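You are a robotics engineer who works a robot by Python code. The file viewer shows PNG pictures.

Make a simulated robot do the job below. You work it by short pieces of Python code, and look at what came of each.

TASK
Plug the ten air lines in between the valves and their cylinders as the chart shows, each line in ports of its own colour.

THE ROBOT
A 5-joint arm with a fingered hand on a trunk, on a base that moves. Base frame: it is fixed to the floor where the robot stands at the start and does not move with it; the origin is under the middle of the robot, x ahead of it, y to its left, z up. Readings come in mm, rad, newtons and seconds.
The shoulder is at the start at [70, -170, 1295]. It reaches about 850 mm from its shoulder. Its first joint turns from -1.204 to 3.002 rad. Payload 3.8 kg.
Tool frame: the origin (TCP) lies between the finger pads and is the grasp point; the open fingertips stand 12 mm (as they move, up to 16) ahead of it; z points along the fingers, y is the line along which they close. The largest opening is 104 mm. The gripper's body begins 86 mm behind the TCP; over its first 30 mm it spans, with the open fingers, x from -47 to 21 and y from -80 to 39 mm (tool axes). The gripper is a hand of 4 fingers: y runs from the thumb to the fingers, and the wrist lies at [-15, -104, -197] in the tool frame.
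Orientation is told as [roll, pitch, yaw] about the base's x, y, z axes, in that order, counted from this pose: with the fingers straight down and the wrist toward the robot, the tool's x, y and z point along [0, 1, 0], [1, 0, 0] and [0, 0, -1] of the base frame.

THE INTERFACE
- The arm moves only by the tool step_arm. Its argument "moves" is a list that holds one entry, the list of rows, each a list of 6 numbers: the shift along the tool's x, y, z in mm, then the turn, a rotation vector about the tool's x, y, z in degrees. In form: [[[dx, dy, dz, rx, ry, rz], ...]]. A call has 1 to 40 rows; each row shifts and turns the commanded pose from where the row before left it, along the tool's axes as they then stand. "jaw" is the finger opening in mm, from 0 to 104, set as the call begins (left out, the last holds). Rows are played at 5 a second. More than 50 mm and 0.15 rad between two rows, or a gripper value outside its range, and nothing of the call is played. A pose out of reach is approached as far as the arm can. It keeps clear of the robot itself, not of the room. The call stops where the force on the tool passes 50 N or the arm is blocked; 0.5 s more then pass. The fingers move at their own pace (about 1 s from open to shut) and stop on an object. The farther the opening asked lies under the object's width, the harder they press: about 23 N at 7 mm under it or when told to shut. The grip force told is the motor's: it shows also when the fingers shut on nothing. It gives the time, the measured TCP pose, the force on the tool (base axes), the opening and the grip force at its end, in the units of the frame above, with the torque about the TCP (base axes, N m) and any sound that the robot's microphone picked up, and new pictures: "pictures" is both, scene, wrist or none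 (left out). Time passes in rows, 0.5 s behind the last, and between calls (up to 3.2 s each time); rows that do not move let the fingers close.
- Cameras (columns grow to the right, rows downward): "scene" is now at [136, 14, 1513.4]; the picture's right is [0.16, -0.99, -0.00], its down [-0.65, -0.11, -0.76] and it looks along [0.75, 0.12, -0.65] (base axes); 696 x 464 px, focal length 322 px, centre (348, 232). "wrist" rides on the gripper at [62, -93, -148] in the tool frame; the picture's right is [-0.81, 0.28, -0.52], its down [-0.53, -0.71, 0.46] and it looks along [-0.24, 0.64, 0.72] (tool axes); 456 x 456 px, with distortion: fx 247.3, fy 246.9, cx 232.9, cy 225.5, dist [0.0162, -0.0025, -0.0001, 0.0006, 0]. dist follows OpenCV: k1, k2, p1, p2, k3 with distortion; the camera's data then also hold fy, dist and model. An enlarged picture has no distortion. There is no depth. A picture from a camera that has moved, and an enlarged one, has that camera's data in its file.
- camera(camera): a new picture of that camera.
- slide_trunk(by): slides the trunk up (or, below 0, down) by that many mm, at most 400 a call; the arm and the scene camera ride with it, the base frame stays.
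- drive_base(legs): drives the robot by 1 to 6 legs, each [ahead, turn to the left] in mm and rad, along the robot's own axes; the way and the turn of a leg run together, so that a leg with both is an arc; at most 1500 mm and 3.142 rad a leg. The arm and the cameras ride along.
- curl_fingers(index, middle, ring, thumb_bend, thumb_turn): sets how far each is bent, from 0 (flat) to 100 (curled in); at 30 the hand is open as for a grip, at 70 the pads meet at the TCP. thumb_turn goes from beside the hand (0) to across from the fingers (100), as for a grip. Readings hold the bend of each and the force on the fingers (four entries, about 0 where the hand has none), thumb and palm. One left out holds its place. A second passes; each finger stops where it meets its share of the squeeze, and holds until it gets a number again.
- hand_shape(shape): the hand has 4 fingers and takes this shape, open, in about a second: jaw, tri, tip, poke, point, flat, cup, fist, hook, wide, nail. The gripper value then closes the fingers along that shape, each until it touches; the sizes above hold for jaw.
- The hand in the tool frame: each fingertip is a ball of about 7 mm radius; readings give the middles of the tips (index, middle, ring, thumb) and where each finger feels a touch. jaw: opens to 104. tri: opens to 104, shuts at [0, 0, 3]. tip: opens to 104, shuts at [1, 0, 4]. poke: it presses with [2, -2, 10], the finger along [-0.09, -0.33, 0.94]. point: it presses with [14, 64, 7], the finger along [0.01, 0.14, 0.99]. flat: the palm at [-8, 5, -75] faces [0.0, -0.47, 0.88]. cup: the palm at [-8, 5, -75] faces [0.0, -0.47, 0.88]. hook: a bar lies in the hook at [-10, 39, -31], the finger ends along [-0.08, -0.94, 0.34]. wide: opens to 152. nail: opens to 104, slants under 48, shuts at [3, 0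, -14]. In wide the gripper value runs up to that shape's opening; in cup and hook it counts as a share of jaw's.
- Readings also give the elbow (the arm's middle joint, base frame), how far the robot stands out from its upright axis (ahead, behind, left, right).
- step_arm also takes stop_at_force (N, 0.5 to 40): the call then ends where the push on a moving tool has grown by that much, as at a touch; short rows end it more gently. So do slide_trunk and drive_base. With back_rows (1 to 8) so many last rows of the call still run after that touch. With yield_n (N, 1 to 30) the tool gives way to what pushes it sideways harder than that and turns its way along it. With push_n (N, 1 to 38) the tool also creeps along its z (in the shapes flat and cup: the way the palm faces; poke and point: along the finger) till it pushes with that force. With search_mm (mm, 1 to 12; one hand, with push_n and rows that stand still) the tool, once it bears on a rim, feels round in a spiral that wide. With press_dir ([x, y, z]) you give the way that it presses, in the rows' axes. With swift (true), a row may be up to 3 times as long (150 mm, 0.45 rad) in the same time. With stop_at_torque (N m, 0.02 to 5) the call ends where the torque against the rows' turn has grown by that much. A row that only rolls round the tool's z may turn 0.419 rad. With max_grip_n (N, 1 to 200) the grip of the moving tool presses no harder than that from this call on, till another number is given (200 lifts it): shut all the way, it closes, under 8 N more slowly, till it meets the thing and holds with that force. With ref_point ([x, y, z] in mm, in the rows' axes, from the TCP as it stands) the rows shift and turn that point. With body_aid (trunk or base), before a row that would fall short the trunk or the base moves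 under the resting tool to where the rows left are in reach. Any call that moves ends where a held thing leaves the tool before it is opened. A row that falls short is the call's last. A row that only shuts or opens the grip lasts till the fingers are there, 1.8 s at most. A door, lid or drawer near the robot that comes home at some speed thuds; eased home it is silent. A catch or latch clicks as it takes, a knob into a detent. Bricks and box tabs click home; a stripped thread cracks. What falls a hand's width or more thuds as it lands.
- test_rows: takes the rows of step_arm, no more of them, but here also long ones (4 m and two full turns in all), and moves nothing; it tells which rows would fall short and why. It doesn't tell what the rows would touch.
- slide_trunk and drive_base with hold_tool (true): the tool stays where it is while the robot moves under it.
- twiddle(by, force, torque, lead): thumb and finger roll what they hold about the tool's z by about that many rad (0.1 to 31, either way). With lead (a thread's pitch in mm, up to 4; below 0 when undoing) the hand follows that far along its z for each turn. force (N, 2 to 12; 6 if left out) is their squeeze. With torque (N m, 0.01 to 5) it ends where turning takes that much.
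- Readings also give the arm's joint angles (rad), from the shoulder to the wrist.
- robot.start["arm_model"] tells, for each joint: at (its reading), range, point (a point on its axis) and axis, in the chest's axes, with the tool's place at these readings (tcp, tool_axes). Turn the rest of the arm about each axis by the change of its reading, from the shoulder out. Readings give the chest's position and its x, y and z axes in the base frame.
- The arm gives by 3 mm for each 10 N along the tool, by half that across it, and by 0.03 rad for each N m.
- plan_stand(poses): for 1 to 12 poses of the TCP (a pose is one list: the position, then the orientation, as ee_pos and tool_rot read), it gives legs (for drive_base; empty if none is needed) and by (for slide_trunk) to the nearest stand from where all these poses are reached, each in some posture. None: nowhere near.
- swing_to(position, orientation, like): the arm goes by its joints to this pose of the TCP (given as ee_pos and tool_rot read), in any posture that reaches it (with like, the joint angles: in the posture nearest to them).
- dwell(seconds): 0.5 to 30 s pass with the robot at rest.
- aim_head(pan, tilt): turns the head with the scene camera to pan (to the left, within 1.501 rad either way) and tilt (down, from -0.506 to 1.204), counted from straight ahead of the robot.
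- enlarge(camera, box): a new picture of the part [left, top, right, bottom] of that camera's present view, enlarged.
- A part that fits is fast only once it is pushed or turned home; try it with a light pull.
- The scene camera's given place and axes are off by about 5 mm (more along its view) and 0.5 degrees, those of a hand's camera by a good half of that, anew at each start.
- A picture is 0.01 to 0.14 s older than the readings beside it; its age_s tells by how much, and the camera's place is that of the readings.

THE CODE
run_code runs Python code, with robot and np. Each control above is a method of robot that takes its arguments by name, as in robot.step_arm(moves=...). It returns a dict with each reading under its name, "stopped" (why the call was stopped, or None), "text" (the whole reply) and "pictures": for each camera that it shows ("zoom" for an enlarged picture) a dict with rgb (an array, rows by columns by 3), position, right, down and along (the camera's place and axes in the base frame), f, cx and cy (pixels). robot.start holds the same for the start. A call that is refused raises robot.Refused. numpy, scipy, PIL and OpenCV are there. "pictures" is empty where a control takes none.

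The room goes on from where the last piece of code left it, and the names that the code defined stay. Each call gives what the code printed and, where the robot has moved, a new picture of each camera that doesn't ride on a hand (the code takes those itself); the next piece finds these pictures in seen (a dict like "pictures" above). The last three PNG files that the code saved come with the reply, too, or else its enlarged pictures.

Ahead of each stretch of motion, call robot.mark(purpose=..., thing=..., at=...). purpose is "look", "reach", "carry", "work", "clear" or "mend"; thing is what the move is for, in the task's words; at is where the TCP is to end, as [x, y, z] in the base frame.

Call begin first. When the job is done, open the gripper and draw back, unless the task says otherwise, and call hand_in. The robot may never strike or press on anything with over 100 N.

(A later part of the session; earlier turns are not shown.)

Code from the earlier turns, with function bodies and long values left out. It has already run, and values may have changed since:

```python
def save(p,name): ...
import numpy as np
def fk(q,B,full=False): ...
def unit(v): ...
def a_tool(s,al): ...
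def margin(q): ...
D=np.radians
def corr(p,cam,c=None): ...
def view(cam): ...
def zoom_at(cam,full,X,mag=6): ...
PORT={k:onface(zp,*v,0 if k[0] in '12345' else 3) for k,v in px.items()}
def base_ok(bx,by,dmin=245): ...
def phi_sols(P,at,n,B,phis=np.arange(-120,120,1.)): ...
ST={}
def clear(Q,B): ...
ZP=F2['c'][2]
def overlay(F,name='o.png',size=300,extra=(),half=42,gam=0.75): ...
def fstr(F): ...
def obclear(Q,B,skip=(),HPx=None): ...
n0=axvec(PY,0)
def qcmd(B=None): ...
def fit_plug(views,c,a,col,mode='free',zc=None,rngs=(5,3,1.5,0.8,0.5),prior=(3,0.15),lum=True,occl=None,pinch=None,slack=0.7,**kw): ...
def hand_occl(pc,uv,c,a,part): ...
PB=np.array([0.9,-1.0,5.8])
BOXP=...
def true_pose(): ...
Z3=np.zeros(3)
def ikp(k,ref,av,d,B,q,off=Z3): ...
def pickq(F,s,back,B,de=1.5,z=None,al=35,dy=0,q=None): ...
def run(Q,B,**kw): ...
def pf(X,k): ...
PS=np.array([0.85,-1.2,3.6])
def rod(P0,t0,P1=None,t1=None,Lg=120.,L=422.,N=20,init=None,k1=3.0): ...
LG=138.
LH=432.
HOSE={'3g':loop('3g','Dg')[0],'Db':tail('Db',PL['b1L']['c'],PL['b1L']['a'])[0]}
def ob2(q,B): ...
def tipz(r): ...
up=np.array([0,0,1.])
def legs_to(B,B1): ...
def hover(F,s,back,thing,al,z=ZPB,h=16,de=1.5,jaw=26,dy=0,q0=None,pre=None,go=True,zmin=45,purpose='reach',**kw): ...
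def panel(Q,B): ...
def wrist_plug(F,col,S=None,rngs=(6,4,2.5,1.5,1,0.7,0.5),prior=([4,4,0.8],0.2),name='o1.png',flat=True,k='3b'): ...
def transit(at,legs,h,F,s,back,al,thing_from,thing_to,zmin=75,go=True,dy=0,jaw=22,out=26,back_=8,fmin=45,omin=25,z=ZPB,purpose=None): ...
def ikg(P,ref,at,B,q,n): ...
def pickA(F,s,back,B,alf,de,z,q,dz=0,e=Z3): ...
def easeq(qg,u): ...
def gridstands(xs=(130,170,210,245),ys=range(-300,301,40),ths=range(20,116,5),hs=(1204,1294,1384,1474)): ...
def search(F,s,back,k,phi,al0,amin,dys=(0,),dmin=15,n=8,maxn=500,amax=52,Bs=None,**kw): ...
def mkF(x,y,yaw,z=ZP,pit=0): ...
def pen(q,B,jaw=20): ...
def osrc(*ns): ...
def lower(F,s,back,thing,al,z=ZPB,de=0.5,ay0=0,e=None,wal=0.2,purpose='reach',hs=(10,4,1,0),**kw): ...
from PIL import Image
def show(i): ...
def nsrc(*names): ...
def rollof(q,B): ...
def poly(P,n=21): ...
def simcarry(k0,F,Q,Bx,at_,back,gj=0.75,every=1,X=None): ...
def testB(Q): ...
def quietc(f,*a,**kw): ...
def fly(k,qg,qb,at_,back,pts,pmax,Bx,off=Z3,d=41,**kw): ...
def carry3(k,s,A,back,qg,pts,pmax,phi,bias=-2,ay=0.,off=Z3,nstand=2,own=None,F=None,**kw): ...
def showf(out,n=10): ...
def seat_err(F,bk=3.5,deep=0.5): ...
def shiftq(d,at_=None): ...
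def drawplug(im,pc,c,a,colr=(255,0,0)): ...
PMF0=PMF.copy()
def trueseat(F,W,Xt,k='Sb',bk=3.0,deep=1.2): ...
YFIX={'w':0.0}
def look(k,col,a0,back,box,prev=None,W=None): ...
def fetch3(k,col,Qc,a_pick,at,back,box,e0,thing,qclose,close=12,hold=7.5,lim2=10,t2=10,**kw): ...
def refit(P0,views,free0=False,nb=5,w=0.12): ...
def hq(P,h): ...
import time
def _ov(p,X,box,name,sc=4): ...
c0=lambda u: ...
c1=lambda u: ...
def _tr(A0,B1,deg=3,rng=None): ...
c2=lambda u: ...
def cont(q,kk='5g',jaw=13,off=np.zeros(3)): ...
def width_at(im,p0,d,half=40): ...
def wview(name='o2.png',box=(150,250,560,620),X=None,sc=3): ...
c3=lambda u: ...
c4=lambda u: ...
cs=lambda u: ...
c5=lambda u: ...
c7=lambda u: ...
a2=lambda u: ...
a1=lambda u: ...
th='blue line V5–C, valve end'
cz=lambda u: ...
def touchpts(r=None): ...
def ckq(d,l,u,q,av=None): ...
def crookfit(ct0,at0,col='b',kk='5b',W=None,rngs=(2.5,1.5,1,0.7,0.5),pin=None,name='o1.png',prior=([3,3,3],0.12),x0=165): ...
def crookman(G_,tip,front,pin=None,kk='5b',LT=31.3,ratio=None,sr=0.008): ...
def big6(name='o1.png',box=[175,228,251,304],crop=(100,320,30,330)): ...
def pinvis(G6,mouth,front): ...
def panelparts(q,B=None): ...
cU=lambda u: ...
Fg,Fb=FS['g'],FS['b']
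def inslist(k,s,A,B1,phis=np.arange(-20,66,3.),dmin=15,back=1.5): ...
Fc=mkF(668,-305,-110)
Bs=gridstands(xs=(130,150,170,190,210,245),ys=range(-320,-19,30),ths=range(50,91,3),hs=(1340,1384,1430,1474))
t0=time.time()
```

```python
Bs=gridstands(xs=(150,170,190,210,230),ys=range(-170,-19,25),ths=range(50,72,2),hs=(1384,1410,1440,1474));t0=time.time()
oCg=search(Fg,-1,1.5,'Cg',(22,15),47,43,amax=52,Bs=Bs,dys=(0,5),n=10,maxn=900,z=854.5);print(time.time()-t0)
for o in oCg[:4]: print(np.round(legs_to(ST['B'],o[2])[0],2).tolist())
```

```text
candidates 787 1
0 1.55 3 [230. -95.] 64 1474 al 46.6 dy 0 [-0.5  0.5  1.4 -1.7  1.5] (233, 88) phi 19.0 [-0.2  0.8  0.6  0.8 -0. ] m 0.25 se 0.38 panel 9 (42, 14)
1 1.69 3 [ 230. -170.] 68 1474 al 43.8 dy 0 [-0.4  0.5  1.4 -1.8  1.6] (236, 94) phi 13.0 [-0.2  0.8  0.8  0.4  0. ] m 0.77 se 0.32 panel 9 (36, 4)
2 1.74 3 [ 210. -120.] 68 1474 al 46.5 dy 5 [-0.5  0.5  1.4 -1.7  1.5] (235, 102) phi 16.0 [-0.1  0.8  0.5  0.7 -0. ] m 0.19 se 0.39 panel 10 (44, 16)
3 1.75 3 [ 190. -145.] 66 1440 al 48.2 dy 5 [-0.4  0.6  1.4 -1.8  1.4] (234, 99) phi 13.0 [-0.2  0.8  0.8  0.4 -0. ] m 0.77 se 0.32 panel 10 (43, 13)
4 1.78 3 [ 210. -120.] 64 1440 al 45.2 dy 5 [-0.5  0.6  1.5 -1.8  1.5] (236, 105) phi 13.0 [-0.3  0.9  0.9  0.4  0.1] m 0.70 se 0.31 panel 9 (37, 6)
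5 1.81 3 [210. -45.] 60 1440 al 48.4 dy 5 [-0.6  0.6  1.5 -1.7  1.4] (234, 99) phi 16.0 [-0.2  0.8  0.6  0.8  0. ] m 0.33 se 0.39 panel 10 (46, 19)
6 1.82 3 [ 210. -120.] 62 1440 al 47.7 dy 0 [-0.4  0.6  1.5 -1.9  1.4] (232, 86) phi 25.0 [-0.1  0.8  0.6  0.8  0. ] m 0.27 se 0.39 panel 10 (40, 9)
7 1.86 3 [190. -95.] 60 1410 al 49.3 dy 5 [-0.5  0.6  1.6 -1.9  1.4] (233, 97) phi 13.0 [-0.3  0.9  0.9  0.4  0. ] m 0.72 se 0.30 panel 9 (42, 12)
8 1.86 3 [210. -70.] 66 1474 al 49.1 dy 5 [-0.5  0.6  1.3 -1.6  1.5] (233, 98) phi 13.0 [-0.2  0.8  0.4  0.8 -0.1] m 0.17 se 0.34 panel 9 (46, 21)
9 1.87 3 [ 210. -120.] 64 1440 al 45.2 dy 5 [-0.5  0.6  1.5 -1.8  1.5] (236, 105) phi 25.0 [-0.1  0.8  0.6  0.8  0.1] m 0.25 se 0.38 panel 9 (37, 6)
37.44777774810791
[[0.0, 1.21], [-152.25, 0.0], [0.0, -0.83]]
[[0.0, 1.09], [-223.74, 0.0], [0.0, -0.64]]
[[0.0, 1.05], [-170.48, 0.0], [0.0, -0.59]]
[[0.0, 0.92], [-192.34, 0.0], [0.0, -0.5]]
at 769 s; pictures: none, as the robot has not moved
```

```python
osrc('room');k='Cg';col='g';s=-1;back=1.5;ptsg=[(690,-245,905),(765,-150,945),(838,-88,945)]
for i in (0,1,4,6):
    c_,lab,B1,A,qp,ph,qb,m,se,pc_,ob,dy=oCg[i];at=a_tool(s,D(A+0));print(i,B1[:2],np.degrees(B1[2]).round(),A,ph)
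    Q=fly(k,qp,qb,at,back,ptsg,8,B1,Z3,u1=0.9);Xs=simcarry('5g',Fg,Q,B1,at,back,0.75,every=2);print('   rows',len(Q),'margin %.2f'%min(margin(x) for x in Q),'hose',obclear(Q[1:],B1).min(1).round().astype(int).tolist()[::2])
    for da,day in ((0,0),(-8,0),(8,0),(0,0.1),(0,-0.1)):
        a_=unit(a_tool(s,D(A+da))+[0,day,0]);q_=ikp(k,PB,a_,25,B1,qb);print('     ',da,day,'m %.2f miss %.1f roll %.0f'%(margin(q_),np.degrees(np.arccos(min(1,(fk(q_,B1)[1]@a_)@n0))),rollof(q_,B1)),end='')
    print()
print(Xs[-1][::2].round().astype(int).tolist())
```

```text
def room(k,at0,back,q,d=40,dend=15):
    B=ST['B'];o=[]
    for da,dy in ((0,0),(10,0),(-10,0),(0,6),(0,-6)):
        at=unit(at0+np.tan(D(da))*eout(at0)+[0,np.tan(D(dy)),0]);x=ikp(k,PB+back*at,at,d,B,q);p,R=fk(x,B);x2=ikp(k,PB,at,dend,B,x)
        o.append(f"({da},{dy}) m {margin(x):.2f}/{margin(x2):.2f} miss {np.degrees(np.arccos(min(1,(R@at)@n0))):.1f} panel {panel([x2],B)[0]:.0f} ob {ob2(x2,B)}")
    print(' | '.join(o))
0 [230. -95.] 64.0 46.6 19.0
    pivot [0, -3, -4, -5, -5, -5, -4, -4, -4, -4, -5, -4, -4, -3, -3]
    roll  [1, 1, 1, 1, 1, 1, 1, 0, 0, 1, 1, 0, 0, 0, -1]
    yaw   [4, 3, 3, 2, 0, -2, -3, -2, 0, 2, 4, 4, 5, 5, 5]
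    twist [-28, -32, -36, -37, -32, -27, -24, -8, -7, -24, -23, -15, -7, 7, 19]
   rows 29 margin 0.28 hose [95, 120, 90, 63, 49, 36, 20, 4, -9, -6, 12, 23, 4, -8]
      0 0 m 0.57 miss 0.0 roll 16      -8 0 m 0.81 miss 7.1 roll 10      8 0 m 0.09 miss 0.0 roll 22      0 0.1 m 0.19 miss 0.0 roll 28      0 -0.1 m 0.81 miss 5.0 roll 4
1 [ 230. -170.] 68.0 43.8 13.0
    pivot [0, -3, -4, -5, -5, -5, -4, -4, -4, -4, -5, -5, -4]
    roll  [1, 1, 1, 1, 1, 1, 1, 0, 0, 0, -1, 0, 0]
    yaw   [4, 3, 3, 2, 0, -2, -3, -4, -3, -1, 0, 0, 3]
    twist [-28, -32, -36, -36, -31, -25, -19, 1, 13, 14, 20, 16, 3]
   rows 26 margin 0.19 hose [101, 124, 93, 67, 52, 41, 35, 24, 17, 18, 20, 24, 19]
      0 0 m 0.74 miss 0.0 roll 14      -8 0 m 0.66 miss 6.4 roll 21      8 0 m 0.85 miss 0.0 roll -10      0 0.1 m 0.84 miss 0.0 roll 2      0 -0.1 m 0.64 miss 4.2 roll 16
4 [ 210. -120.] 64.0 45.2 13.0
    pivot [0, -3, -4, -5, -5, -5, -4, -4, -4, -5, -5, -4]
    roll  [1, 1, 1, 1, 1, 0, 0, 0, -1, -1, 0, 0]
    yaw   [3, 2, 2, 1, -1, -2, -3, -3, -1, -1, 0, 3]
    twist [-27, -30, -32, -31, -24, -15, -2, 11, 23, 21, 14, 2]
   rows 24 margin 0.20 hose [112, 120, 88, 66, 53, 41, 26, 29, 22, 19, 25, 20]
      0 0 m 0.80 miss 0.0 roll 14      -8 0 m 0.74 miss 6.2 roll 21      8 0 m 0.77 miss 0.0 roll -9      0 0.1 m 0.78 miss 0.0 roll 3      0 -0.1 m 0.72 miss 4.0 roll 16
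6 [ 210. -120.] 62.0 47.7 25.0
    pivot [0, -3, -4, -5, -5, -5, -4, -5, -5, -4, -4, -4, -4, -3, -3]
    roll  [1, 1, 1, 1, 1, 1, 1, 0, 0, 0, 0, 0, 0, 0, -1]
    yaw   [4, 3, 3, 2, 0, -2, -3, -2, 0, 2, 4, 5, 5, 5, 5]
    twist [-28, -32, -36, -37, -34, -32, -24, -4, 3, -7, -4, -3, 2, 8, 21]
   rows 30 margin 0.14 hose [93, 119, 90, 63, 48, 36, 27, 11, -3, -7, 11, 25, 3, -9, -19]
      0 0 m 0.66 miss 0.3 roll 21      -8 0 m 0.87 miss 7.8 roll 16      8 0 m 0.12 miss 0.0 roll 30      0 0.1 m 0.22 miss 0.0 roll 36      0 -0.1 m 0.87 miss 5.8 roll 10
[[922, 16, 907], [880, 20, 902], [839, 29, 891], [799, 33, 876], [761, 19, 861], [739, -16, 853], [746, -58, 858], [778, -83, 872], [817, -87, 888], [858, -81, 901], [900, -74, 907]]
at 769 s; pictures: none, as the robot has not moved
```

```python
def scan3(F,k,Bs,s=-1,back=1.5,al0=47,amin=43,amax=52,dys=(0,5),drift=7,ph0=15,phr=(-25,45),n=8,z=854.5):
    out=[]
    for lab,B1,mc in Bs:
        for dy in dys:
            pk=[x for x in pickq(F,s,back,B1,0.5,z,al0,dy) if amin<=x[0]<=amax and margin(x[1])>0.12]
            if not pk: continue
            A,q=pk[0];row=[]
            for al in (A-drift,A-1):
                at=a_tool(s,D(al));so=phi_sols(PORT[k]-30*n0,at,n0,B1,np.arange(phr[0],phr[1],3.))
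                if not so: break
                ph,qi=min(so,key=lambda x:abs(x[0]-ph0)+100*max(0,0.45-margin(x[1])));qa=ikp(k,PB,at,46,B1,qi);qb=ikp(k,PB,at,12,B1,qa);miss=np.degrees(np.arccos(min(1,(fk(qb,B1)[1]@at)@n0)))
                row.append((ph,min(margin(qa),margin(qb)),np.abs(qa-qb).max(),miss,qb,ob2(ikp(k,PB,at,20,B1,qb),B1)))
            if len(row)<2: continue
            c=mc+0.012*abs(row[1][0]-ph0)+0.006*abs(row[0][0]-ph0)+0.03*abs(A-al0)+0.03*abs(dy)+sum(3*max(0,0.3-x[1])+2*max(0,x[2]-0.3)+0.2*x[3]+0.02*max(0,5-x[5][1]) for x in row)+2*max(0,0.25-margin(q))
            out.append((c,B1,A,dy,q,row))
    out.sort(key=lambda x:x[0])
    for i,(c,B1,A,dy,q,row) in enumerate(out[:n]): print(i,'%.2f'%c,B1[:2].round(),round(np.degrees(B1[2])),round(B1[3]),'A',A,'dy',dy,'m %.2f'%margin(q),[(float(x[0]),'m %.2f se %.2f miss %.1f'%x[1:4],x[5]) for x in row],row[1][4].round(1))
    return out
Bs=gridstands(xs=(190,210,230,245),ys=range(-170,31,25),ths=range(48,72,3),hs=(1384,1430,1474));t0=time.time();print(len(Bs))
o3=scan3(Fg,'Cg',Bs);print(time.time()-t0)
```

```text
864
0 1.96 [ 245. -145.] 69 1474 A 50.4 dy 0 m 0.19 [(-1.0, 'm 0.65 se 0.34 miss 0.0', (44, 29)), (-13.0, 'm 0.69 se 0.27 miss 0.0', (35, 27))] [-0.4  0.8  1.1 -0.  -0.2]
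1 2.06 [245. -95.] 69 1474 A 46.9 dy 5 m 0.33 [(-1.0, 'm 0.52 se 0.41 miss 0.0', (43, 31)), (-13.0, 'm 0.56 se 0.27 miss 0.0', (32, 27))] [-0.5  0.9  1.1  0.  -0.1]
2 2.11 [ 245. -120.] 66 1430 A 47.2 dy 5 m 0.14 [(-1.0, 'm 0.50 se 0.28 miss 0.0', (43, 31)), (-10.0, 'm 0.54 se 0.23 miss 0.0', (37, 29))] [-0.5  1.   1.3 -0.1  0. ]
3 2.18 [245. -95.] 66 1474 A 50.4 dy 0 m 0.26 [(-1.0, 'm 0.60 se 0.46 miss 0.0', (44, 27)), (-16.0, 'm 0.64 se 0.30 miss 0.0', (34, 26))] [-0.4  0.9  1.1  0.  -0.2]
4 2.18 [230. -95.] 69 1474 A 50.3 dy 5 m 0.32 [(-4.0, 'm 0.57 se 0.44 miss 0.0', (45, 32)), (-16.0, 'm 0.61 se 0.29 miss 0.0', (31, 24))] [-0.5  0.9  1.1  0.  -0.2]
5 2.18 [ 230. -120.] 66 1430 A 50.2 dy 5 m 0.12 [(-1.0, 'm 0.55 se 0.30 miss 0.0', (45, 31)), (-13.0, 'm 0.58 se 0.24 miss 0.0', (36, 27))] [-0.5  1.   1.3 -0.1 -0.1]
6 2.21 [245. -70.] 63 1430 A 48.8 dy 5 m 0.21 [(-4.0, 'm 0.45 se 0.30 miss 0.0', (42, 33)), (-16.0, 'm 0.50 se 0.24 miss 0.0', (32, 26))] [-0.6  1.   1.3 -0.1 -0. ]
7 2.28 [230. -70.] 63 1430 A 51.3 dy 5 m 0.20 [(-4.0, 'm 0.50 se 0.34 miss 0.0', (44, 33)), (-16.0, 'm 0.54 se 0.26 miss 0.0', (33, 25))] [-0.5  1.   1.3 -0.  -0.1]
37.7727484703064
at 769 s; pictures: none, as the robot has not moved
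```

```python
for x,y,t_ in ((225,-140,66),(235,-130,66),(240,-120,65),(235,-110,64),(245,-100,64),(230,-160,68),(220,-150,67)):
    B1=np.array([x,y,D(t_),1472.])
    if not base_ok(x,y): print('not ok');continue
    for dy in (0,4):
        pk=[(a_,round(margin(q_),2)) for a_,q_ in pickq(Fg,-1,1.5,B1,0.5,854.5,46,dy)]
        if pk: print((x,y,t_),dy,pk[0],[(al,[(a_[0],a_[2][:13],a_[3][1]) for a_ in inslist('Cg',-1,al,B1,np.arange(-20,50,2.))]) for al in (round(pk[0][0]-2),42)])
```

```text
(225, -140, 66) 0 (np.float64(45.1), np.float64(0.24)) [(43, []), (42, [])]
(225, -140, 66) 4 (np.float64(30.0), np.float64(0.43)) [(28, []), (42, [])]
(235, -130, 66) 0 (np.float64(45.6), np.float64(0.24)) [(44, [(8.0, 'm 0.41 se 0.8', 11), (24.0, 'm 0.21 se 0.8', 11)]), (42, [])]
(235, -130, 66) 4 (np.float64(31.2), np.float64(0.43)) [(29, []), (42, [])]
(240, -120, 65) 0 (np.float64(43.1), np.float64(0.27)) [(41, []), (42, [])]
(235, -110, 64) 0 (np.float64(43.1), np.float64(0.29)) [(41, []), (42, [])]
(245, -100, 64) 0 (np.float64(43.1), np.float64(0.3)) [(41, []), (42, [])]
(230, -160, 68) 0 (np.float64(46.8), np.float64(0.19)) [(45, [(4.0, 'm 0.63 se 0.6', -1), (26.0, 'm 0.11 se 0.6', -1)]), (42, [])]
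(230, -160, 68) 4 (np.float64(32.1), np.float64(0.37)) [(30, []), (42, [])]
(220, -150, 67) 0 (np.float64(47.0), np.float64(0.22)) [(45, []), (42, [])]
(220, -150, 67) 4 (np.float64(36.7), np.float64(0.34)) [(35, []), (42, [])]
at 769 s; pictures: none, as the robot has not moved
```

```python
for x,y,t_,h in ((215,-120,64,1430),(225,-110,64,1430),(240,-110,65,1440),(245,-120,68,1472),(245,-100,67,1472),(245,-150,70,1472),(230,-140,66,1440),(245,-80,64,1450)):
    B1=np.array([x,y,D(t_),h*1.]);o=[]
    for dy in np.arange(-4,16,1.):
        for a_,q_ in pickq(Fg,-1,1.5,B1,0.5,854.5,46,dy): o.append((abs(a_-46),dy,round(a_,1),round(margin(q_),2)))
    print((x,y,t_,h),base_ok(x,y),min(o)[1:],[(al,[(a_[0],a_[2][:14],a_[3][1]) for a_ in inslist('Cg',-1,al,B1,np.arange(-20,50,2.))]) for al in (45,42,39)])
```

```text
(215, -120, 64, 1430) True (np.float64(6.0), np.float64(45.4), np.float64(0.18)) [(45, [(4.0, 'm 0.64 se 0.48', 15)]), (42, [(14.0, 'm 0.65 se 0.30', 5), (28.0, 'm 0.27 se 0.38', 5)]), (39, [])]
(225, -110, 64, 1430) True (np.float64(6.0), np.float64(45.6), np.float64(0.19)) [(45, [(-2.0, 'm 0.59 se 0.35', 25)]), (42, [(4.0, 'm 0.58 se 0.48', 17), (34.0, 'm 0.17 se 0.47', -7)]), (39, [(14.0, 'm 0.59 se 0.30', -5), (28.0, 'm 0.32 se 0.38', -5)])]
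(240, -110, 65, 1440) True (np.float64(4.0), np.float64(46.5), np.float64(0.18)) [(45, [(-6.0, 'm 0.56 se 0.29', 33)]), (42, [(-2.0, 'm 0.55 se 0.34', 27)]), (39, [(6.0, 'm 0.55 se 0.47', 18), (34.0, 'm 0.20 se 0.46', -6)])]
(245, -120, 68, 1472) True (np.float64(3.0), np.float64(44.7), np.float64(0.28)) [(45, [(-8.0, 'm 0.61 se 0.31', 33)]), (42, [(-2.0, 'm 0.60 se 0.38', 27)]), (39, [(6.0, 'm 0.43 se 0.86', 7), (26.0, 'm 0.22 se 0.34', 7)])]
(245, -100, 67, 1472) True (np.float64(3.0), np.float64(45.6), np.float64(0.31)) [(45, [(-8.0, 'm 0.59 se 0.32', 32)]), (42, [(-2.0, 'm 0.58 se 0.41', 27)]), (39, [(6.0, 'm 0.58 se 0.25', 4), (22.0, 'm 0.27 se 0.29', 23)])]
(245, -150, 70, 1472) True (np.float64(3.0), np.float64(45.5), np.float64(0.23)) [(45, [(-8.0, 'm 0.64 se 0.28', 33)]), (42, [(-2.0, 'm 0.62 se 0.33', 28)]), (39, [(4.0, 'm 0.62 se 0.47', 18), (28.0, 'm 0.13 se 0.46', -2)])]
(230, -140, 66, 1440) True (np.float64(4.0), np.float64(45.2), np.float64(0.16)) [(45, [(0.0, 'm 0.63 se 0.32', 25)]), (42, [(6.0, 'm 0.63 se 0.42', 18)]), (39, [(14.0, 'm 0.45 se 0.85', 3), (32.0, 'm 0.25 se 0.91', -5)])]
(245, -80, 64, 1450) True (np.float64(4.0), np.float64(45.3), np.float64(0.28)) [(45, [(-8.0, 'm 0.54 se 0.31', 32)]), (42, [(-2.0, 'm 0.52 se 0.37', 29)]), (39, [(4.0, 'm 0.52 se 0.72', 2), (28.0, 'm 0.28 se 0.50', 2)])]
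at 769 s; pictures: none, as the robot has not moved
```

```python
for x,y,t_,h in ((233,-120,68,1472),(228,-120,68,1472)):
    B1=np.array([x,y,D(t_),h*1.]);o=[]
    for dy in np.arange(-4,16,1.):
        for a_,q_ in pickq(Fg,-1,1.5,B1,0.5,854.5,46,dy): o.append((abs(a_-46),dy,round(a_,1),round(margin(q_),2)))
    print((x,y,t_,h),min(o)[1:],[(al,[(a_[0],a_[2][:14],a_[3][1]) for a_ in inslist('Cg',-1,al,B1,np.arange(-20,50,2.))]) for al in (45,42,39)])
    print('   Cb',[(al,[(a_[0],a_[2][:14],a_[3][1]) for a_ in inslist('Cb',-1,al,B1,np.arange(-30,50,2.))]) for al in (48,45,42,39)],[(dy,[round(a_) for a_,q_ in pickq(mkF(664,-310,-110),-1,1.5,B1,0.5,854.5,46,dy)]) for dy in (-16,-12,-8,-4,0)])
B1=np.array([235,-120,D(68),1472.]);legs,c_=legs_to(ST['B'],B1);print(np.round(legs,2));th0=th;th='green line V5–C, cylinder end'
transit(None,legs,1472,Fg,-1,1.5,46,th0,th,go=False,dy=4,z=854.5,jaw=23)
```

```text
(233, -120, 68, 1472) (np.float64(4.0), np.float64(45.0), np.float64(0.3)) [(45, [(-4.0, 'm 0.64 se 0.38', 29)]), (42, [(4.0, 'm 0.63 se 0.35', 17), (24.0, 'm 0.18 se 0.48', 8)]), (39, [])]
   Cb [(48, [(-20.0, 'm 0.45 se 0.20', 42)]), (45, [(-16.0, 'm 0.42 se 0.21', 45)]), (42, [(-12.0, 'm 0.39 se 0.22', 48)]), (39, [(-8.0, 'm 0.37 se 0.25', 51)])] [(-16, [56]), (-12, [49]), (-8, [40]), (-4, []), (0, [])]
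(228, -120, 68, 1472) (np.float64(4.0), np.float64(46.1), np.float64(0.29)) [(45, [(-2.0, 'm 0.65 se 0.45', 25)]), (42, [(6.0, 'm 0.65 se 0.28', 15), (20.0, 'm 0.23 se 0.38', 15)]), (39, [])]
   Cb [(48, [(-18.0, 'm 0.46 se 0.20', 43)]), (45, [(-14.0, 'm 0.43 se 0.22', 45)]), (42, [(-12.0, 'm 0.40 se 0.23', 48)]), (39, [(-8.0, 'm 0.38 se 0.26', 52)])] [(-16, [56]), (-12, [50]), (-8, [41]), (-4, []), (0, [])]
[[   0.      1.18]
 [-177.41    0.  ]
 [   0.     -0.73]]
waypoint [-0.23  0.62  1.65 -1.89  2.08] [[677.0, -146.0, 942.0], [582.0, 330.0, 942.0], [771.0, -74.0, 941.0]] min table/face/hose 75 154 29
rows 9 
 table [151, 144, 133, 122, 110, 98, 87, 79, 76] 
 face [83, 92, 108, 125, 144, 164, 186, 202, 210] 
 plugs [61, 60, 62, 69, 73, 79, 87, 99, 106] 
 elbow 342.0 every row is in reach
at 769 s; pictures: scene
```

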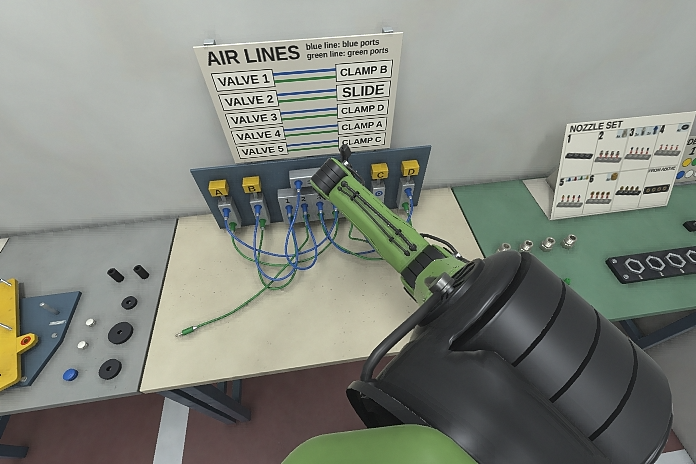

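```python
r=transit(None,legs,1472,Fg,-1,1.5,46,th0,th,go=True,dy=4,z=854.5,jaw=23)
print(ST['r']['head pan, tilt'])
```

```text
waypoint [-0.23  0.62  1.65 -1.89  2.08] [[677.0, -146.0, 942.0], [582.0, 330.0, 942.0], [771.0, -74.0, 941.0]] min table/face/hose 75 154 29
rows 9 
 table [151, 144, 133, 122, 110, 98, 87, 79, 76] 
 face [83, 92, 108, 125, 144, 164, 186, 202, 210] 
 plugs [61, 60, 62, 69, 73, 79, 87, 99, 106] 
 elbow 342.0 every row is in reach
  t 771.6 F [ 0.5 -0.7  0.6] w 23.3 g 0.1 stop None heard None
  t 778.1 F [-0.5 -0.2 -0.2] w 23.3 g 0.0 stop None heard None
   sync: meas-cmd [ 0.5 -0.6  0.3] [-0.  0. -2.]
[ 233.5 -117.3] 67.8 1473.0
[-0.819, 0.92]
at 778 s; pictures: scene
```

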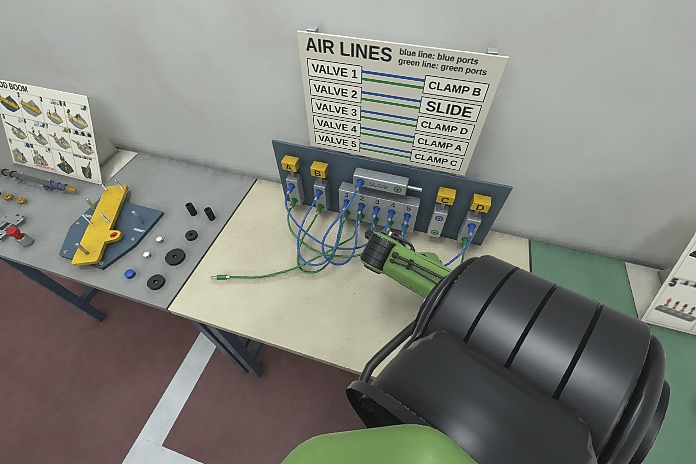

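```python
B=ST['B'];k='Cg';col='g';s=-1;back=1.5;YFIX['w']=0.7;PMF=PMF0.copy()
sd=np.cross(up,unit(Fg['a']*[1,1,0]));Fh=dict(Fg);Fh['c']=Fg['c']+30*unit(Fg['a']*[1,1,0])-4*sd
osrc('pickA');osrc('pickq')
print([(dy,[round(a_,1) for a_,q_ in pickq(Fh,-1,1.5,B,0.5,854.5,46,dy)]) for dy in (0,2,3,4,5,6,8)],[(dy,[round(a_,1) for a_,q_ in pickq(Fg,-1,1.5,B,0.5,854.5,46,dy)]) for dy in (2,3,4,5)])
```

```text
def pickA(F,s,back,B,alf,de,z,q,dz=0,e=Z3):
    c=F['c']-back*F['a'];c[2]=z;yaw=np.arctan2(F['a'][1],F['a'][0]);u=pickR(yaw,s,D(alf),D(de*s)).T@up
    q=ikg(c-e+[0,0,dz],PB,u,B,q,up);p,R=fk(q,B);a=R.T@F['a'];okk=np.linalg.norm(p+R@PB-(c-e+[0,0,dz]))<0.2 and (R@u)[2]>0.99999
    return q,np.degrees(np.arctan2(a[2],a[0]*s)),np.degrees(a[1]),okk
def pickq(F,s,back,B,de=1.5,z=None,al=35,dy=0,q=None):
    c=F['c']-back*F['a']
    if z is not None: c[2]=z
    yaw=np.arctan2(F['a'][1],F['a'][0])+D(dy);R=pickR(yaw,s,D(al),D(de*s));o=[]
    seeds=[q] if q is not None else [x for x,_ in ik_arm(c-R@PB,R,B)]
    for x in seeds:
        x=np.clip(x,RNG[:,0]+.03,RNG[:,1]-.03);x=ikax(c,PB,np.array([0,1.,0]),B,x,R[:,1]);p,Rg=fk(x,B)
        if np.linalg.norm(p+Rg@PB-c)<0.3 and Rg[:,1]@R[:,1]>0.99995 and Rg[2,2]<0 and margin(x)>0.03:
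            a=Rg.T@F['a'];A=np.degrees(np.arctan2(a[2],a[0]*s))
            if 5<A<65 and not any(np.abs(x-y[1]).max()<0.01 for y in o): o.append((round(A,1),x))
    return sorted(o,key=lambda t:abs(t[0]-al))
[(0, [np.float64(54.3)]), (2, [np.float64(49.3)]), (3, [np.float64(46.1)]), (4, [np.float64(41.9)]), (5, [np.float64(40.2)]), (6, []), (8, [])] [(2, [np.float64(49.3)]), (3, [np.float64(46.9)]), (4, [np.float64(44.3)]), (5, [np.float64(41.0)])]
at 778 s; pictures: none, as the robot has not moved
```

```python
Q=hover(Fh,s,back,th,46,z=854.5,h=20,de=0.5,jaw=23,dy=3)
Fg2=wrist_plug(Fg,'g',k='Cg',name='o1.png');e=Fg2['e'].copy();Fb2=wrist_plug(Fb,'b',k='Cg',name='o2.png')
a0=unit(Fg2['a']*[1,1,0]);sd=np.cross(up,a0);rel=lambda X:np.array([(X-Fg2['c'])@a0,(X-Fg2['c'])@sd,X[2]])
print('blue centre',rel(Fb2['c']).round(1),'tip',rel(Fb2['c']+31*Fb2['a']).round(1),'tips',[rel(x).round(1) for x in tipz(ST['r'])])
```

```text
alpha 46.1 q [-0.61  0.5   1.45 -1.7   1.59] at grasp (262, 120) face [282.]
rows 10 
 table [72, 68, 62, 57, 52, 49, 47, 39, 26, 16] 
 face [161, 170, 183, 198, 213, 230, 247, 265, 276, 279] 
 plugs [46, 50, 61, 81, 98, 118, 121, 118, 117, 116] 
 elbow 348.0 every row is in reach
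  t 780.6 F [ 0.3 -0.7 -0.4] w 23.3 g 0.1 stop None heard None
   portfix [0. 0. 0.] []
c [ 641.6 -292.5  857.3] yaw -127.0 pit -0.1 n [115] med [0.09] moved [-1.6 -0.8  0.1] e [ 0.2  2.5 -0.8]
   portfix [0. 0. 0.] []
c [ 652.6 -304.6  857.6] yaw -114.3 pit 0.2 n [86] med [0.08] moved [-2.  -0.5  0.3] e [ 0.2  2.5 -0.8]
tip centres above table [25.  25.9] F [ 0.3 -0.7 -0.4] [0.0, 0.1, 0.0, 0.0, 0.0, 0.0]
blue centre [  3.1  16.  857.6] tip [ 33.3  22.8 857.7] tips [array([ 22.9,  13.9, 875.2]), array([ 24.5, -23.4, 876.2])]
at 781 s; pictures: scene, o1.png, w.png, o2.png
```

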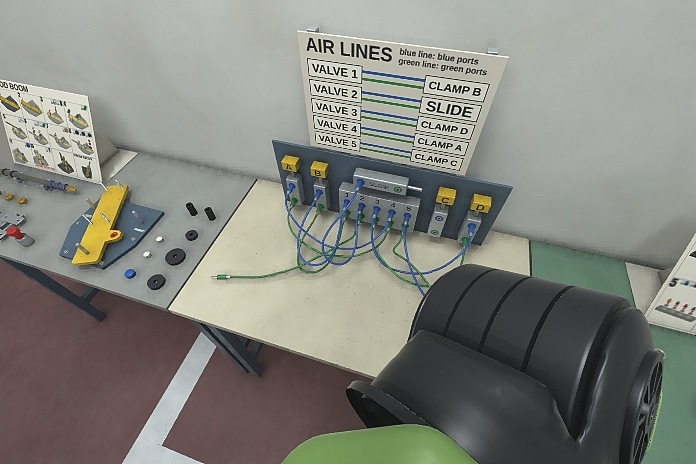

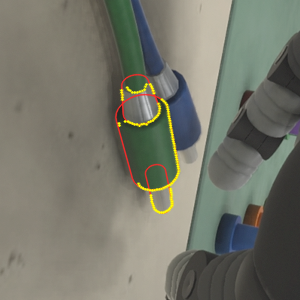

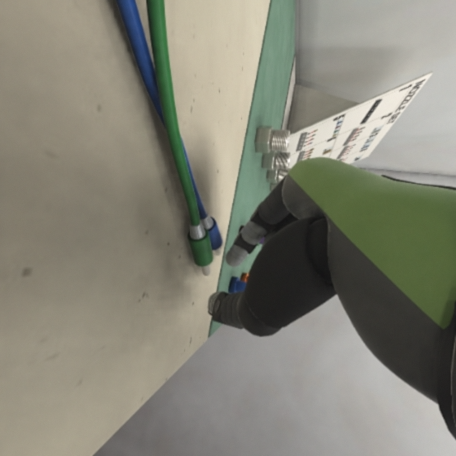

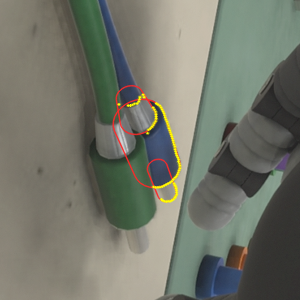

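```python
q=qcmd();Q=[];e2=e*[1,0.9,0.5]
for al_,sd_,h_ in ((33,-5.7,15),(37,-6,8),(36,-6,4),(28,-5,4),(26.5,1,4),(26,6.3,4),(21,1.0,4),(10,0.3,4.5),(-1,0,5)):
    Ft=dict(Fg2);Ft['c']=Fg2['c']+(al_+2.5)*a0+sd_*sd;q,A_,ay_,ok=pickA(Ft,s,0,B,46,0.5,854.5,q,h_,e2);Q.append(q)
print(A_,ay_,ok,testB(Q));robot.mark(purpose='reach',thing=th+' (part it from the blue plug)',at=fk(Q[-1],B)[0].round().tolist());r=run(np.array(Q),B,stop_at_force=6)
Fg3=wrist_plug(Fg2,'g',k='Cg',name='o1.png',rngs=(4,2.5,1.5,1,0.7,0.5));e=Fg3['e'].copy();print([rel(x).round(1) for x in tipz(ST['r'])])
z=robot.enlarge(camera='wrist',box=[165,200,285,320])['pictures']['zoom'];Image.fromarray(z['rgb']).resize((800,800),Image.LANCZOS).save('o2.png')
```

```text
46.13397721374182 -3.9441528488063287 True every row is in reach
  t 784.0 F [-0.3  0.1 -0.1] w 23.2 g 0.1 stop None heard None
   portfix [0. 0. 0.] []
c [ 638.4 -294.   857.4] yaw -127.2 pit -0.1 n [66] med [0.04] moved [-3.2 -1.5  0.1] e [-0.8  1.7 -1.1]
tip centres above table [10.2 11.1] F [-0.3  0.1 -0.1] [0.0, 0.0, 0.0, 0.0, 0.0, 0.0]
[array([  0.7,  18.1, 860.4]), array([  2.9, -19.1, 861.4])]
at 784 s; pictures: scene, w.png, o1.png, o2.png
```

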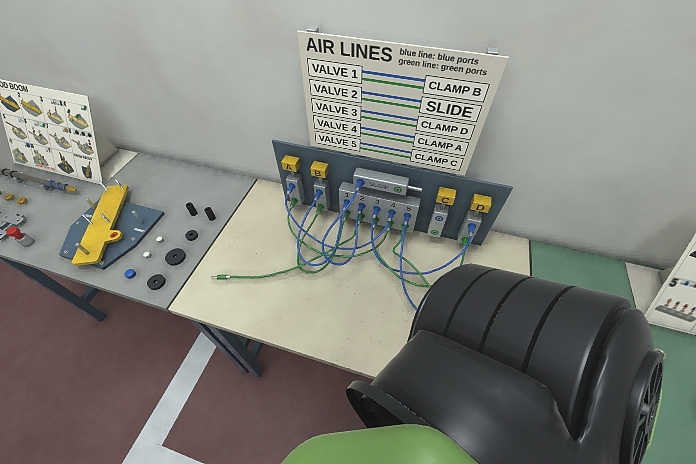

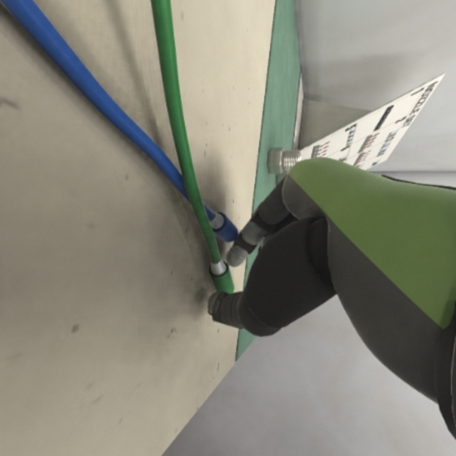

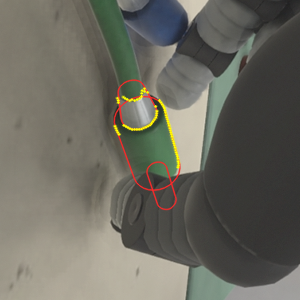

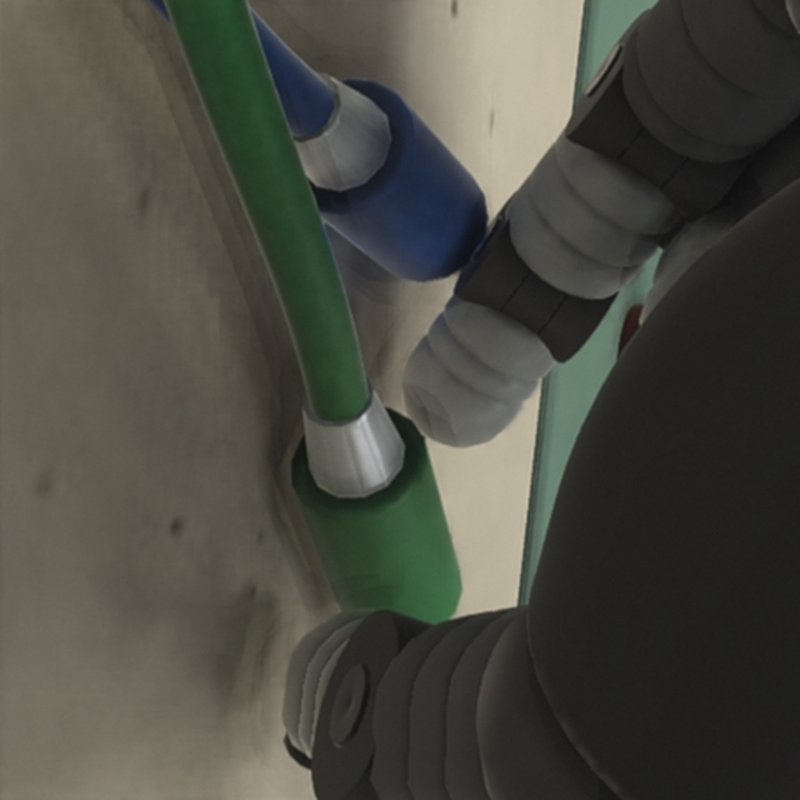

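```python
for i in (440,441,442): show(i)
nsrc('fetch2')
for kk in ('5g','5b'):
    P,M=rod(PORT[kk]-36*n0,-n0,np.array([660,-330,857.]),None,LG,LH);print(kk,(M*1000).round(1))
```

```text
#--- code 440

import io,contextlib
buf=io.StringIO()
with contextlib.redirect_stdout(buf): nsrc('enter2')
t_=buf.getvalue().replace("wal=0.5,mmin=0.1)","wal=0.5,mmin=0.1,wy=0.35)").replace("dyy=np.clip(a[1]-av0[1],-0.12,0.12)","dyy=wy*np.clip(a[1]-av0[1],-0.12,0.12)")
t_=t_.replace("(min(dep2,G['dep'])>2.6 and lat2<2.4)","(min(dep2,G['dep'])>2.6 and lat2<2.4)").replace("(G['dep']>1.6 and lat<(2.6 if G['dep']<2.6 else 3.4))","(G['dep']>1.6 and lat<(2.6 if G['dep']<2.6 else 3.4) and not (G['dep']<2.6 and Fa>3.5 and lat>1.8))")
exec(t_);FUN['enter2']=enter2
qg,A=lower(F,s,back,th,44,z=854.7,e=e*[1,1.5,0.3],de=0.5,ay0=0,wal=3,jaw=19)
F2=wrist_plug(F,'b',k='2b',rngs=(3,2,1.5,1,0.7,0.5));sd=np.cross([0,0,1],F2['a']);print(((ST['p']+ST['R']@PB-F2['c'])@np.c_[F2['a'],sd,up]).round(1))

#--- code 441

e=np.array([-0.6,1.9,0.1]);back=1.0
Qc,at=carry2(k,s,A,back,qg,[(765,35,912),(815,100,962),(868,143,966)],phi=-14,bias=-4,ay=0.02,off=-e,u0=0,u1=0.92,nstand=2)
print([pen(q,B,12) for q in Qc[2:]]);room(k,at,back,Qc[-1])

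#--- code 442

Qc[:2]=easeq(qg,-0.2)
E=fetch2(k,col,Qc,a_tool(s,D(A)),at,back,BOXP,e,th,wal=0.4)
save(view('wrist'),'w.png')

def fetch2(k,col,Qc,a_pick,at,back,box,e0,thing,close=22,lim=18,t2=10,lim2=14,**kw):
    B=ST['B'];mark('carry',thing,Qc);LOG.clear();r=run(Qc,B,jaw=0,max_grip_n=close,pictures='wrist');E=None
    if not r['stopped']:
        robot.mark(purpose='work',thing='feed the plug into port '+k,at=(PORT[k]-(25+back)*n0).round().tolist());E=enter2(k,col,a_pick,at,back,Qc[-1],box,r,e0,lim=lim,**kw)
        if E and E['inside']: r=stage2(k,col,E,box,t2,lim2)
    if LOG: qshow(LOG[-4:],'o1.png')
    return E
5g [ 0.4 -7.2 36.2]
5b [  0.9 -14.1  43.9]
at 784 s; pictures: none, as the robot has not moved
```

```python
F=dict(Fg3);F['c']=(Fg3['c']+Fg2['c'])/2;F['c'][2]=ZP;back=1.5;e=np.array([-0.5,2.0,-0.3])
qg,A=lower(F,s,back,th,46,z=854.5,e=e,de=0.5,ay0=-3,wal=2,jaw=19,hs=(3,1,0))
F2=wrist_plug(F,'g',k='Cg',rngs=(3,2,1.5,1,0.7,0.5));sd=np.cross([0,0,1],F2['a']);dd=((ST['p']+ST['R']@PB-F2['c'])@np.c_[F2['a'],sd,up]);print(dd.round(1))
e=np.array([-0.3,2.0,-0.5]);HOSE['5g']=poly([(922,16,907),(900,15,907),(882,20,905),(866,26,903),(856,15,906),(853,-7,907),(835,-50,895),(790,-105,875),(758,-140,862),(704,-210,862),(657,-273,857)],21)
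Qc,at=carry3(k,s,A,back,qg,[(680,-250,903),(762,-152,945),(838,-88,945)],8,2,bias=-3,ay=0.0,off=-e,u1=0.9,own='5g',F=F)
print([pen(q,B,12) for q in Qc[2:]])
```

```text
t 785.1 F [-0.4  0.3  4.1] w 16.0 g 0.0 stop None heard None
tip centres above table [7.7 8.7] F [-0.4  0.3  4.1] [3.6, 0.1, 0.0, 0.0, 0.9, 0.1]
alpha 46.1 flat 46 ay -3.5 tips (along, side) [(-5.8, 16.7), (-4.5, -17.7)] touch [[2.9, 18.1, 13.9], None, None, [2.6, -21.7, 12.7]] [0.3, 15.8, 3.5] [0.4, -18.6, 2.4]
   portfix [0. 0. 0.] []
c [ 638.6 -297.4  857.4] yaw -129.2 pit -0.0 n [61] med [0.13] moved [-1.4 -4.1  0.1] e [0.7 3.6 1.2]
[-7.5 -1.6 -1.3]
phi -8.0 rows 23 
 table [5, 17, 29, 36, 42, 48, 55, 61, 67, 71, 73, 75, 77, 78, 80, 79, 76, 73, 68, 64, 56, 51, 49] 
 panel [271, 266, 253, 240, 226, 210, 197, 185, 176, 164, 155, 146, 139, 130, 121, 113, 104, 93, 82, 70, 51, 39, 34] 
 hand [111, 123, 135, 122, 105, 89, 75, 65, 58, 49, 42, 37, 27, 24, 25, 23, 20, 18, 18, 20, 24, 28, 27] 
 plug [214, 209, 194, 177, 159, 142, 126, 111, 98, 85, 65, 42, 24, 22, 28, 32, 34, 39, 45, 53, 69, 75, 74] 
 max dq [0.08 0.06 0.15 0.19 0.16] margin 0.27 every row is in reach
(0,0) m 0.66/0.49 miss 0.0 panel 7 ob (34, 6) | (10,0) m 0.73/0.77 miss 0.0 panel 7 ob (29, 23) | (-10,0) m 0.69/0.74 miss 5.6 panel 3 ob (37, 19) | (0,6) m 0.68/0.76 miss 0.0 panel 6 ob (39, 32) | (0,-6) m 0.74/0.52 miss 0.0 panel 7 ob (35, 6)
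    pivot [1, 0, -2, -3, -3, -4, -4, -4, -4, -4, -4, -4, -4, -4, -4, -4, -4, -4, -4, -4, -5, -5, -5, -4]
    roll  [1, 1, 1, 1, 1, 1, 1, 1, 1, 1, 1, 0, 0, 0, 0, 0, 0, -1, -1, 0, 0, 0, 0, 0]
    yaw   [3, 2, 2, 2, 2, 1, 1, 0, -1, -1, -2, -3, -3, -3, -3, -2, -2, -1, -1, -1, 0, 1, 2, 3]
    twist [-27, -28, -30, -33, -34, -35, -34, -31, -27, -23, -18, -12, -7, -1, 5, 10, 16, 18, 17, 14, 11, 2, -3, -6]
[{'5b': 8}, {}, {}, {}, {}, {}, {}, {}, {}, {}, {}, {}, {}, {}, {}, {}, {}, {}, {}, {}, {}, {}, {}]
at 785 s; pictures: scene, w.png, o1.png
```

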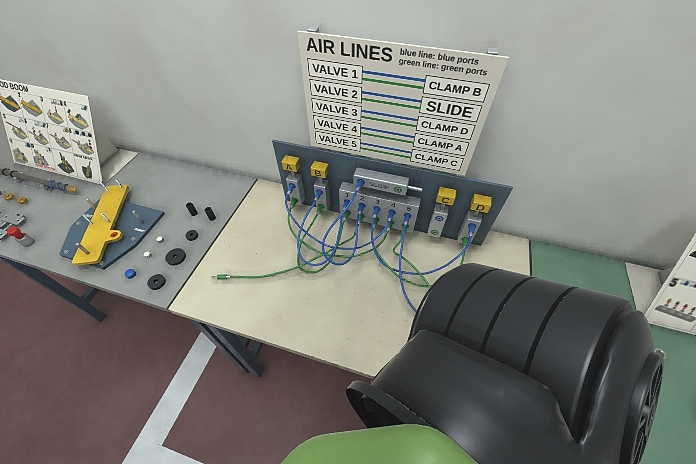

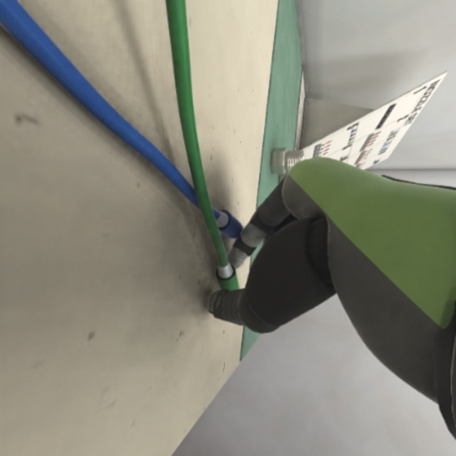

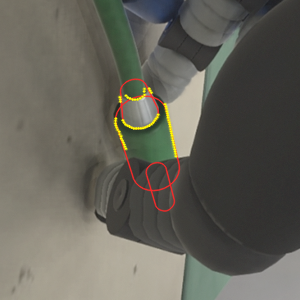

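```python
W=true_pose();z=zoom_at('wrist',W,F2['c'],5);o_=np.array(corr(z,'wrist')['position']);dv=unit(F2['c']-o_);print('view',(dv@np.c_[F2['a'],sd,up]).round(2),o_.round(1))
for sh in (0,-4):
    G_=fit_plug([('wrist',z)],F2['c']+sh*dv,F2['a'],'g',rngs=(2,1.5,1,0.7,0.5),prior=([4,4,4],0.01),occl=hand_occl);print(fstr(G_),((ST['p']+ST['R']@PB-G_['c'])@np.c_[F2['a'],sd,up]).round(1),G_['sd'].round(2))
overlay(G_,'o1.png',700)
print('table at the contacts',[(ST['p']+ST['R']@np.array(t_)).round(1) for t_ in (ST['r']['touch'][0],ST['r']['touch'][3])])
```

```text
view [ 0.78  0.53 -0.32] [ 653.5 -120.9  917.6]
c [ 639.  -291.7  859.1] yaw -129.2 pit -0.8 n [70] med [0.09] [-2.8  1.7 -3.1] [0.14 1.06 0.36 0.01 0.01]
c [ 639.1 -290.2  859.6] yaw -129.3 pit -0.9 n [72] med [0.09] [-1.7  2.6 -3.6] [0.14 1.06 0.37 0.01 0.01]
table at the contacts [array([ 655.5, -304.7,  848.7]), array([ 622.7, -282.2,  850.1])]
at 785 s; pictures: o1.png
```

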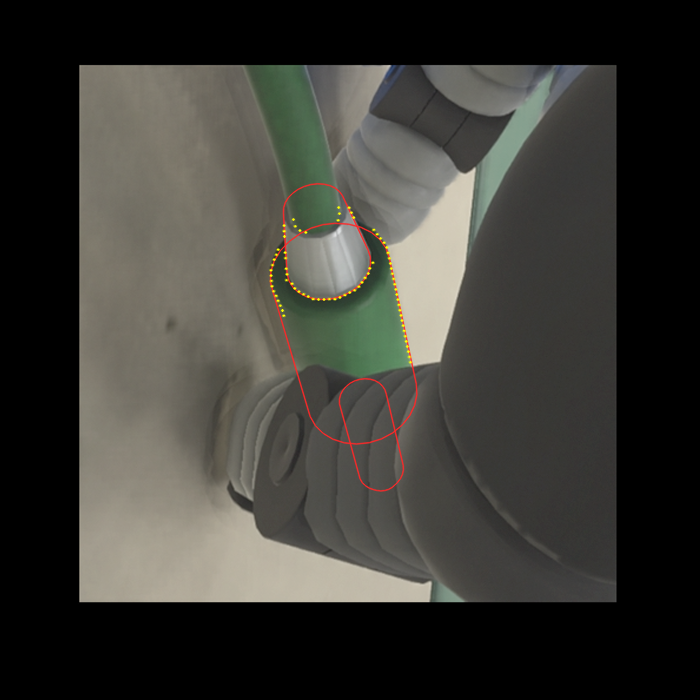

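```python
p,R=fk(qg,B);af=unit(F2['a']*[1,1,0]);uT=R.T@up
qa=ikg(p+R@PB+2.5*af+2.5*up,PB,uT,B,qg,up);qb_=ikg(p+R@PB+4.6*af+0.4*sd+0.1*up,PB,uT,B,qa,up);r=run(np.array([qa,qb_]),B);qg=qb_;true_pose()
print(r['finger forces'],r.get('touch'),((ST['p']+ST['R']@PB-F2['c'])@np.c_[af,sd,up]).round(1));back=2.0
Qc,at=carry3(k,s,A,back,qg,[(678,-254,903),(762,-152,945),(838,-88,945)],8,2,bias=-3,ay=0.0,off=-e,u1=0.9)
E=fetch3(k,col,Qc[2:],a_tool(s,D(A)),at,back,BOXP,e,th,easeq(qg,-0.3),close=12,hold=11,kap=0.25,wal=0.4)
save(view('wrist'),'w.png')
```

```text
t 786.1 F [ 0.2 -0.6  2.3] w 18.7 g 0.0 stop None heard None
[1.8, 0.0, 0.1, 0.0, 0.5, 0.0] [[2.8, 19.5, 13.2], None, None, [2.9, -20.3, 12.2]] [-1.2 -0.3 -1.4]
phi -8.0 rows 23 
 table [5, 18, 29, 36, 42, 48, 55, 61, 67, 70, 73, 74, 76, 78, 80, 79, 77, 73, 68, 64, 56, 51, 49] 
 panel [274, 269, 256, 242, 229, 212, 199, 186, 177, 165, 156, 147, 140, 132, 122, 114, 105, 94, 83, 71, 51, 40, 35] 
 hand [113, 126, 128, 112, 94, 79, 69, 61, 54, 51, 43, 39, 27, 24, 25, 24, 20, 18, 18, 19, 23, 28, 28] 
 plug [204, 199, 184, 166, 148, 131, 115, 100, 88, 78, 66, 44, 24, 21, 28, 31, 34, 38, 44, 47, 56, 64, 68] 
 max dq [0.08 0.06 0.15 0.19 0.16] margin 0.28 every row is in reach
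(0,0) m 0.66/0.71 miss 0.0 panel 7 ob (37, 16) | (10,0) m 0.73/0.77 miss 0.0 panel 7 ob (29, 23) | (-10,0) m 0.69/0.74 miss 5.5 panel 3 ob (36, 19) | (0,6) m 0.68/0.75 miss 0.0 panel 6 ob (39, 31) | (0,-6) m 0.73/0.55 miss 0.0 panel 7 ob (35, 7)
  t 786.8 F [ 1.3 -0.1  2.5] w 5.0 g 8.7 stop None heard None
    [4.5, 0.0, 0.0, 0.1, 1.9, 0.0] [0.6, 13.0, 5.7] [0.0, -12.4, 3.0]
  t 791.9 F [-0.2 -0.1 -0.6] w 11.4 g 5.0 stop None heard None
    [4.5, 0.1, 0.1, 0.0, 4.5, 0.0] [0.3, 12.1, 4.2] [0.0, -13.3, 3.6]
  look n 85/86 ports 1 sh 0.5 tip depth -14.5 off [6.1 5. ] dir 6.6 9.7 | alpha 32.3 out -0.9 along -1.9 y 1.0 ay 6
   e [-1.2  3.3  1.2] drift -13.6 turn 5.9 tilt 9.1 tip now [17.7  5.9  6. ] rows 5
  t 795.4 F [-1.3  0.5 -1. ] w 8.6 g 4.9 stop None heard None
  look n 20/31 ports 0 sh 0.6 tip depth 8.7 off [-6.2 -5.9] dir -11.5 -6.2 | alpha 40.0 out -0.1 along 1.1 y 0.9 ay -9
no fit
at 796 s; pictures: scene, o1.png, w.png
```

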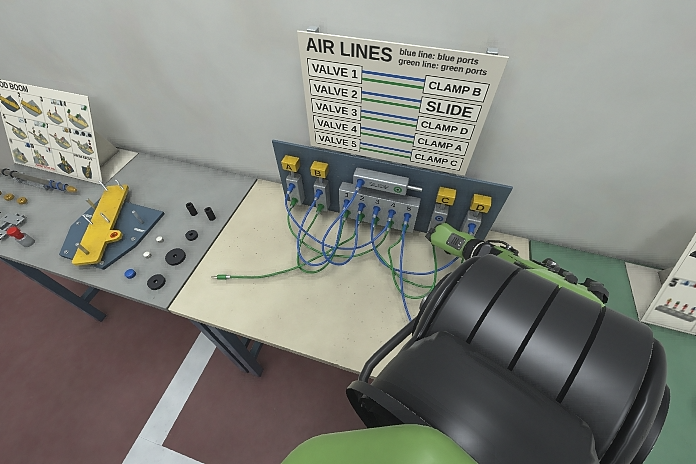

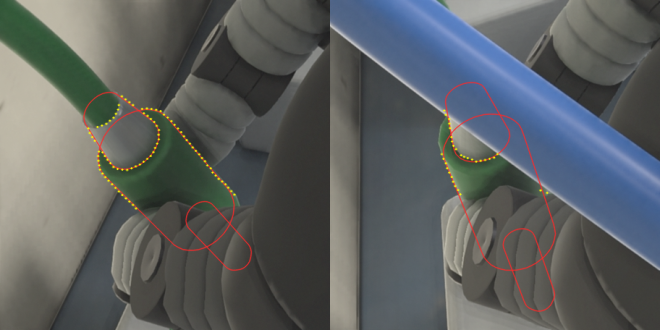

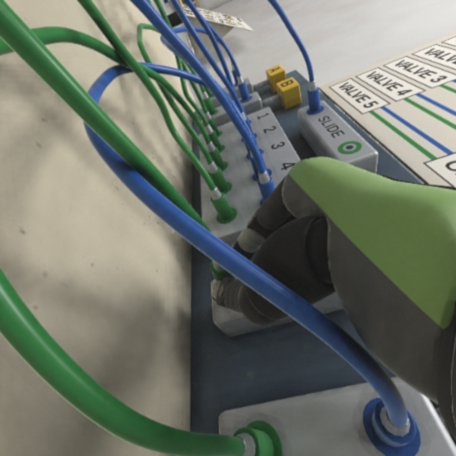

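```python
r=robot.camera(camera='wrist');print(r['text'][:900])
z=robot.enlarge(camera='scene',box=[400,205,475,255])['pictures']['zoom'];Image.fromarray(z['rgb']).resize((1044,696),Image.LANCZOS).save('o1.png')
z=robot.enlarge(camera='wrist',box=[175,225,275,325])['pictures']['zoom'];Image.fromarray(np.clip((z['rgb']/160.)**0.7*255,0,255).astype(np.uint8)).resize((900,900),Image.LANCZOS).save('o2.png')
W=true_pose();print('PS',pf(ST['p']+ST['R']@PS,k).round(1),'av',(ST['R'].T@n0).round(2),rollof(qcmd(),B),qcmd().round(2),pen(qcmd(),B,10))
```

```text
taken
PS [23.9 -1.4 -1.2] av [-0.77  0.08  0.63] 22.4 [-0.21  0.78  0.5   0.83  0.19] {'3b': -4}
at 798 s; pictures: o1.png, o2.png
```

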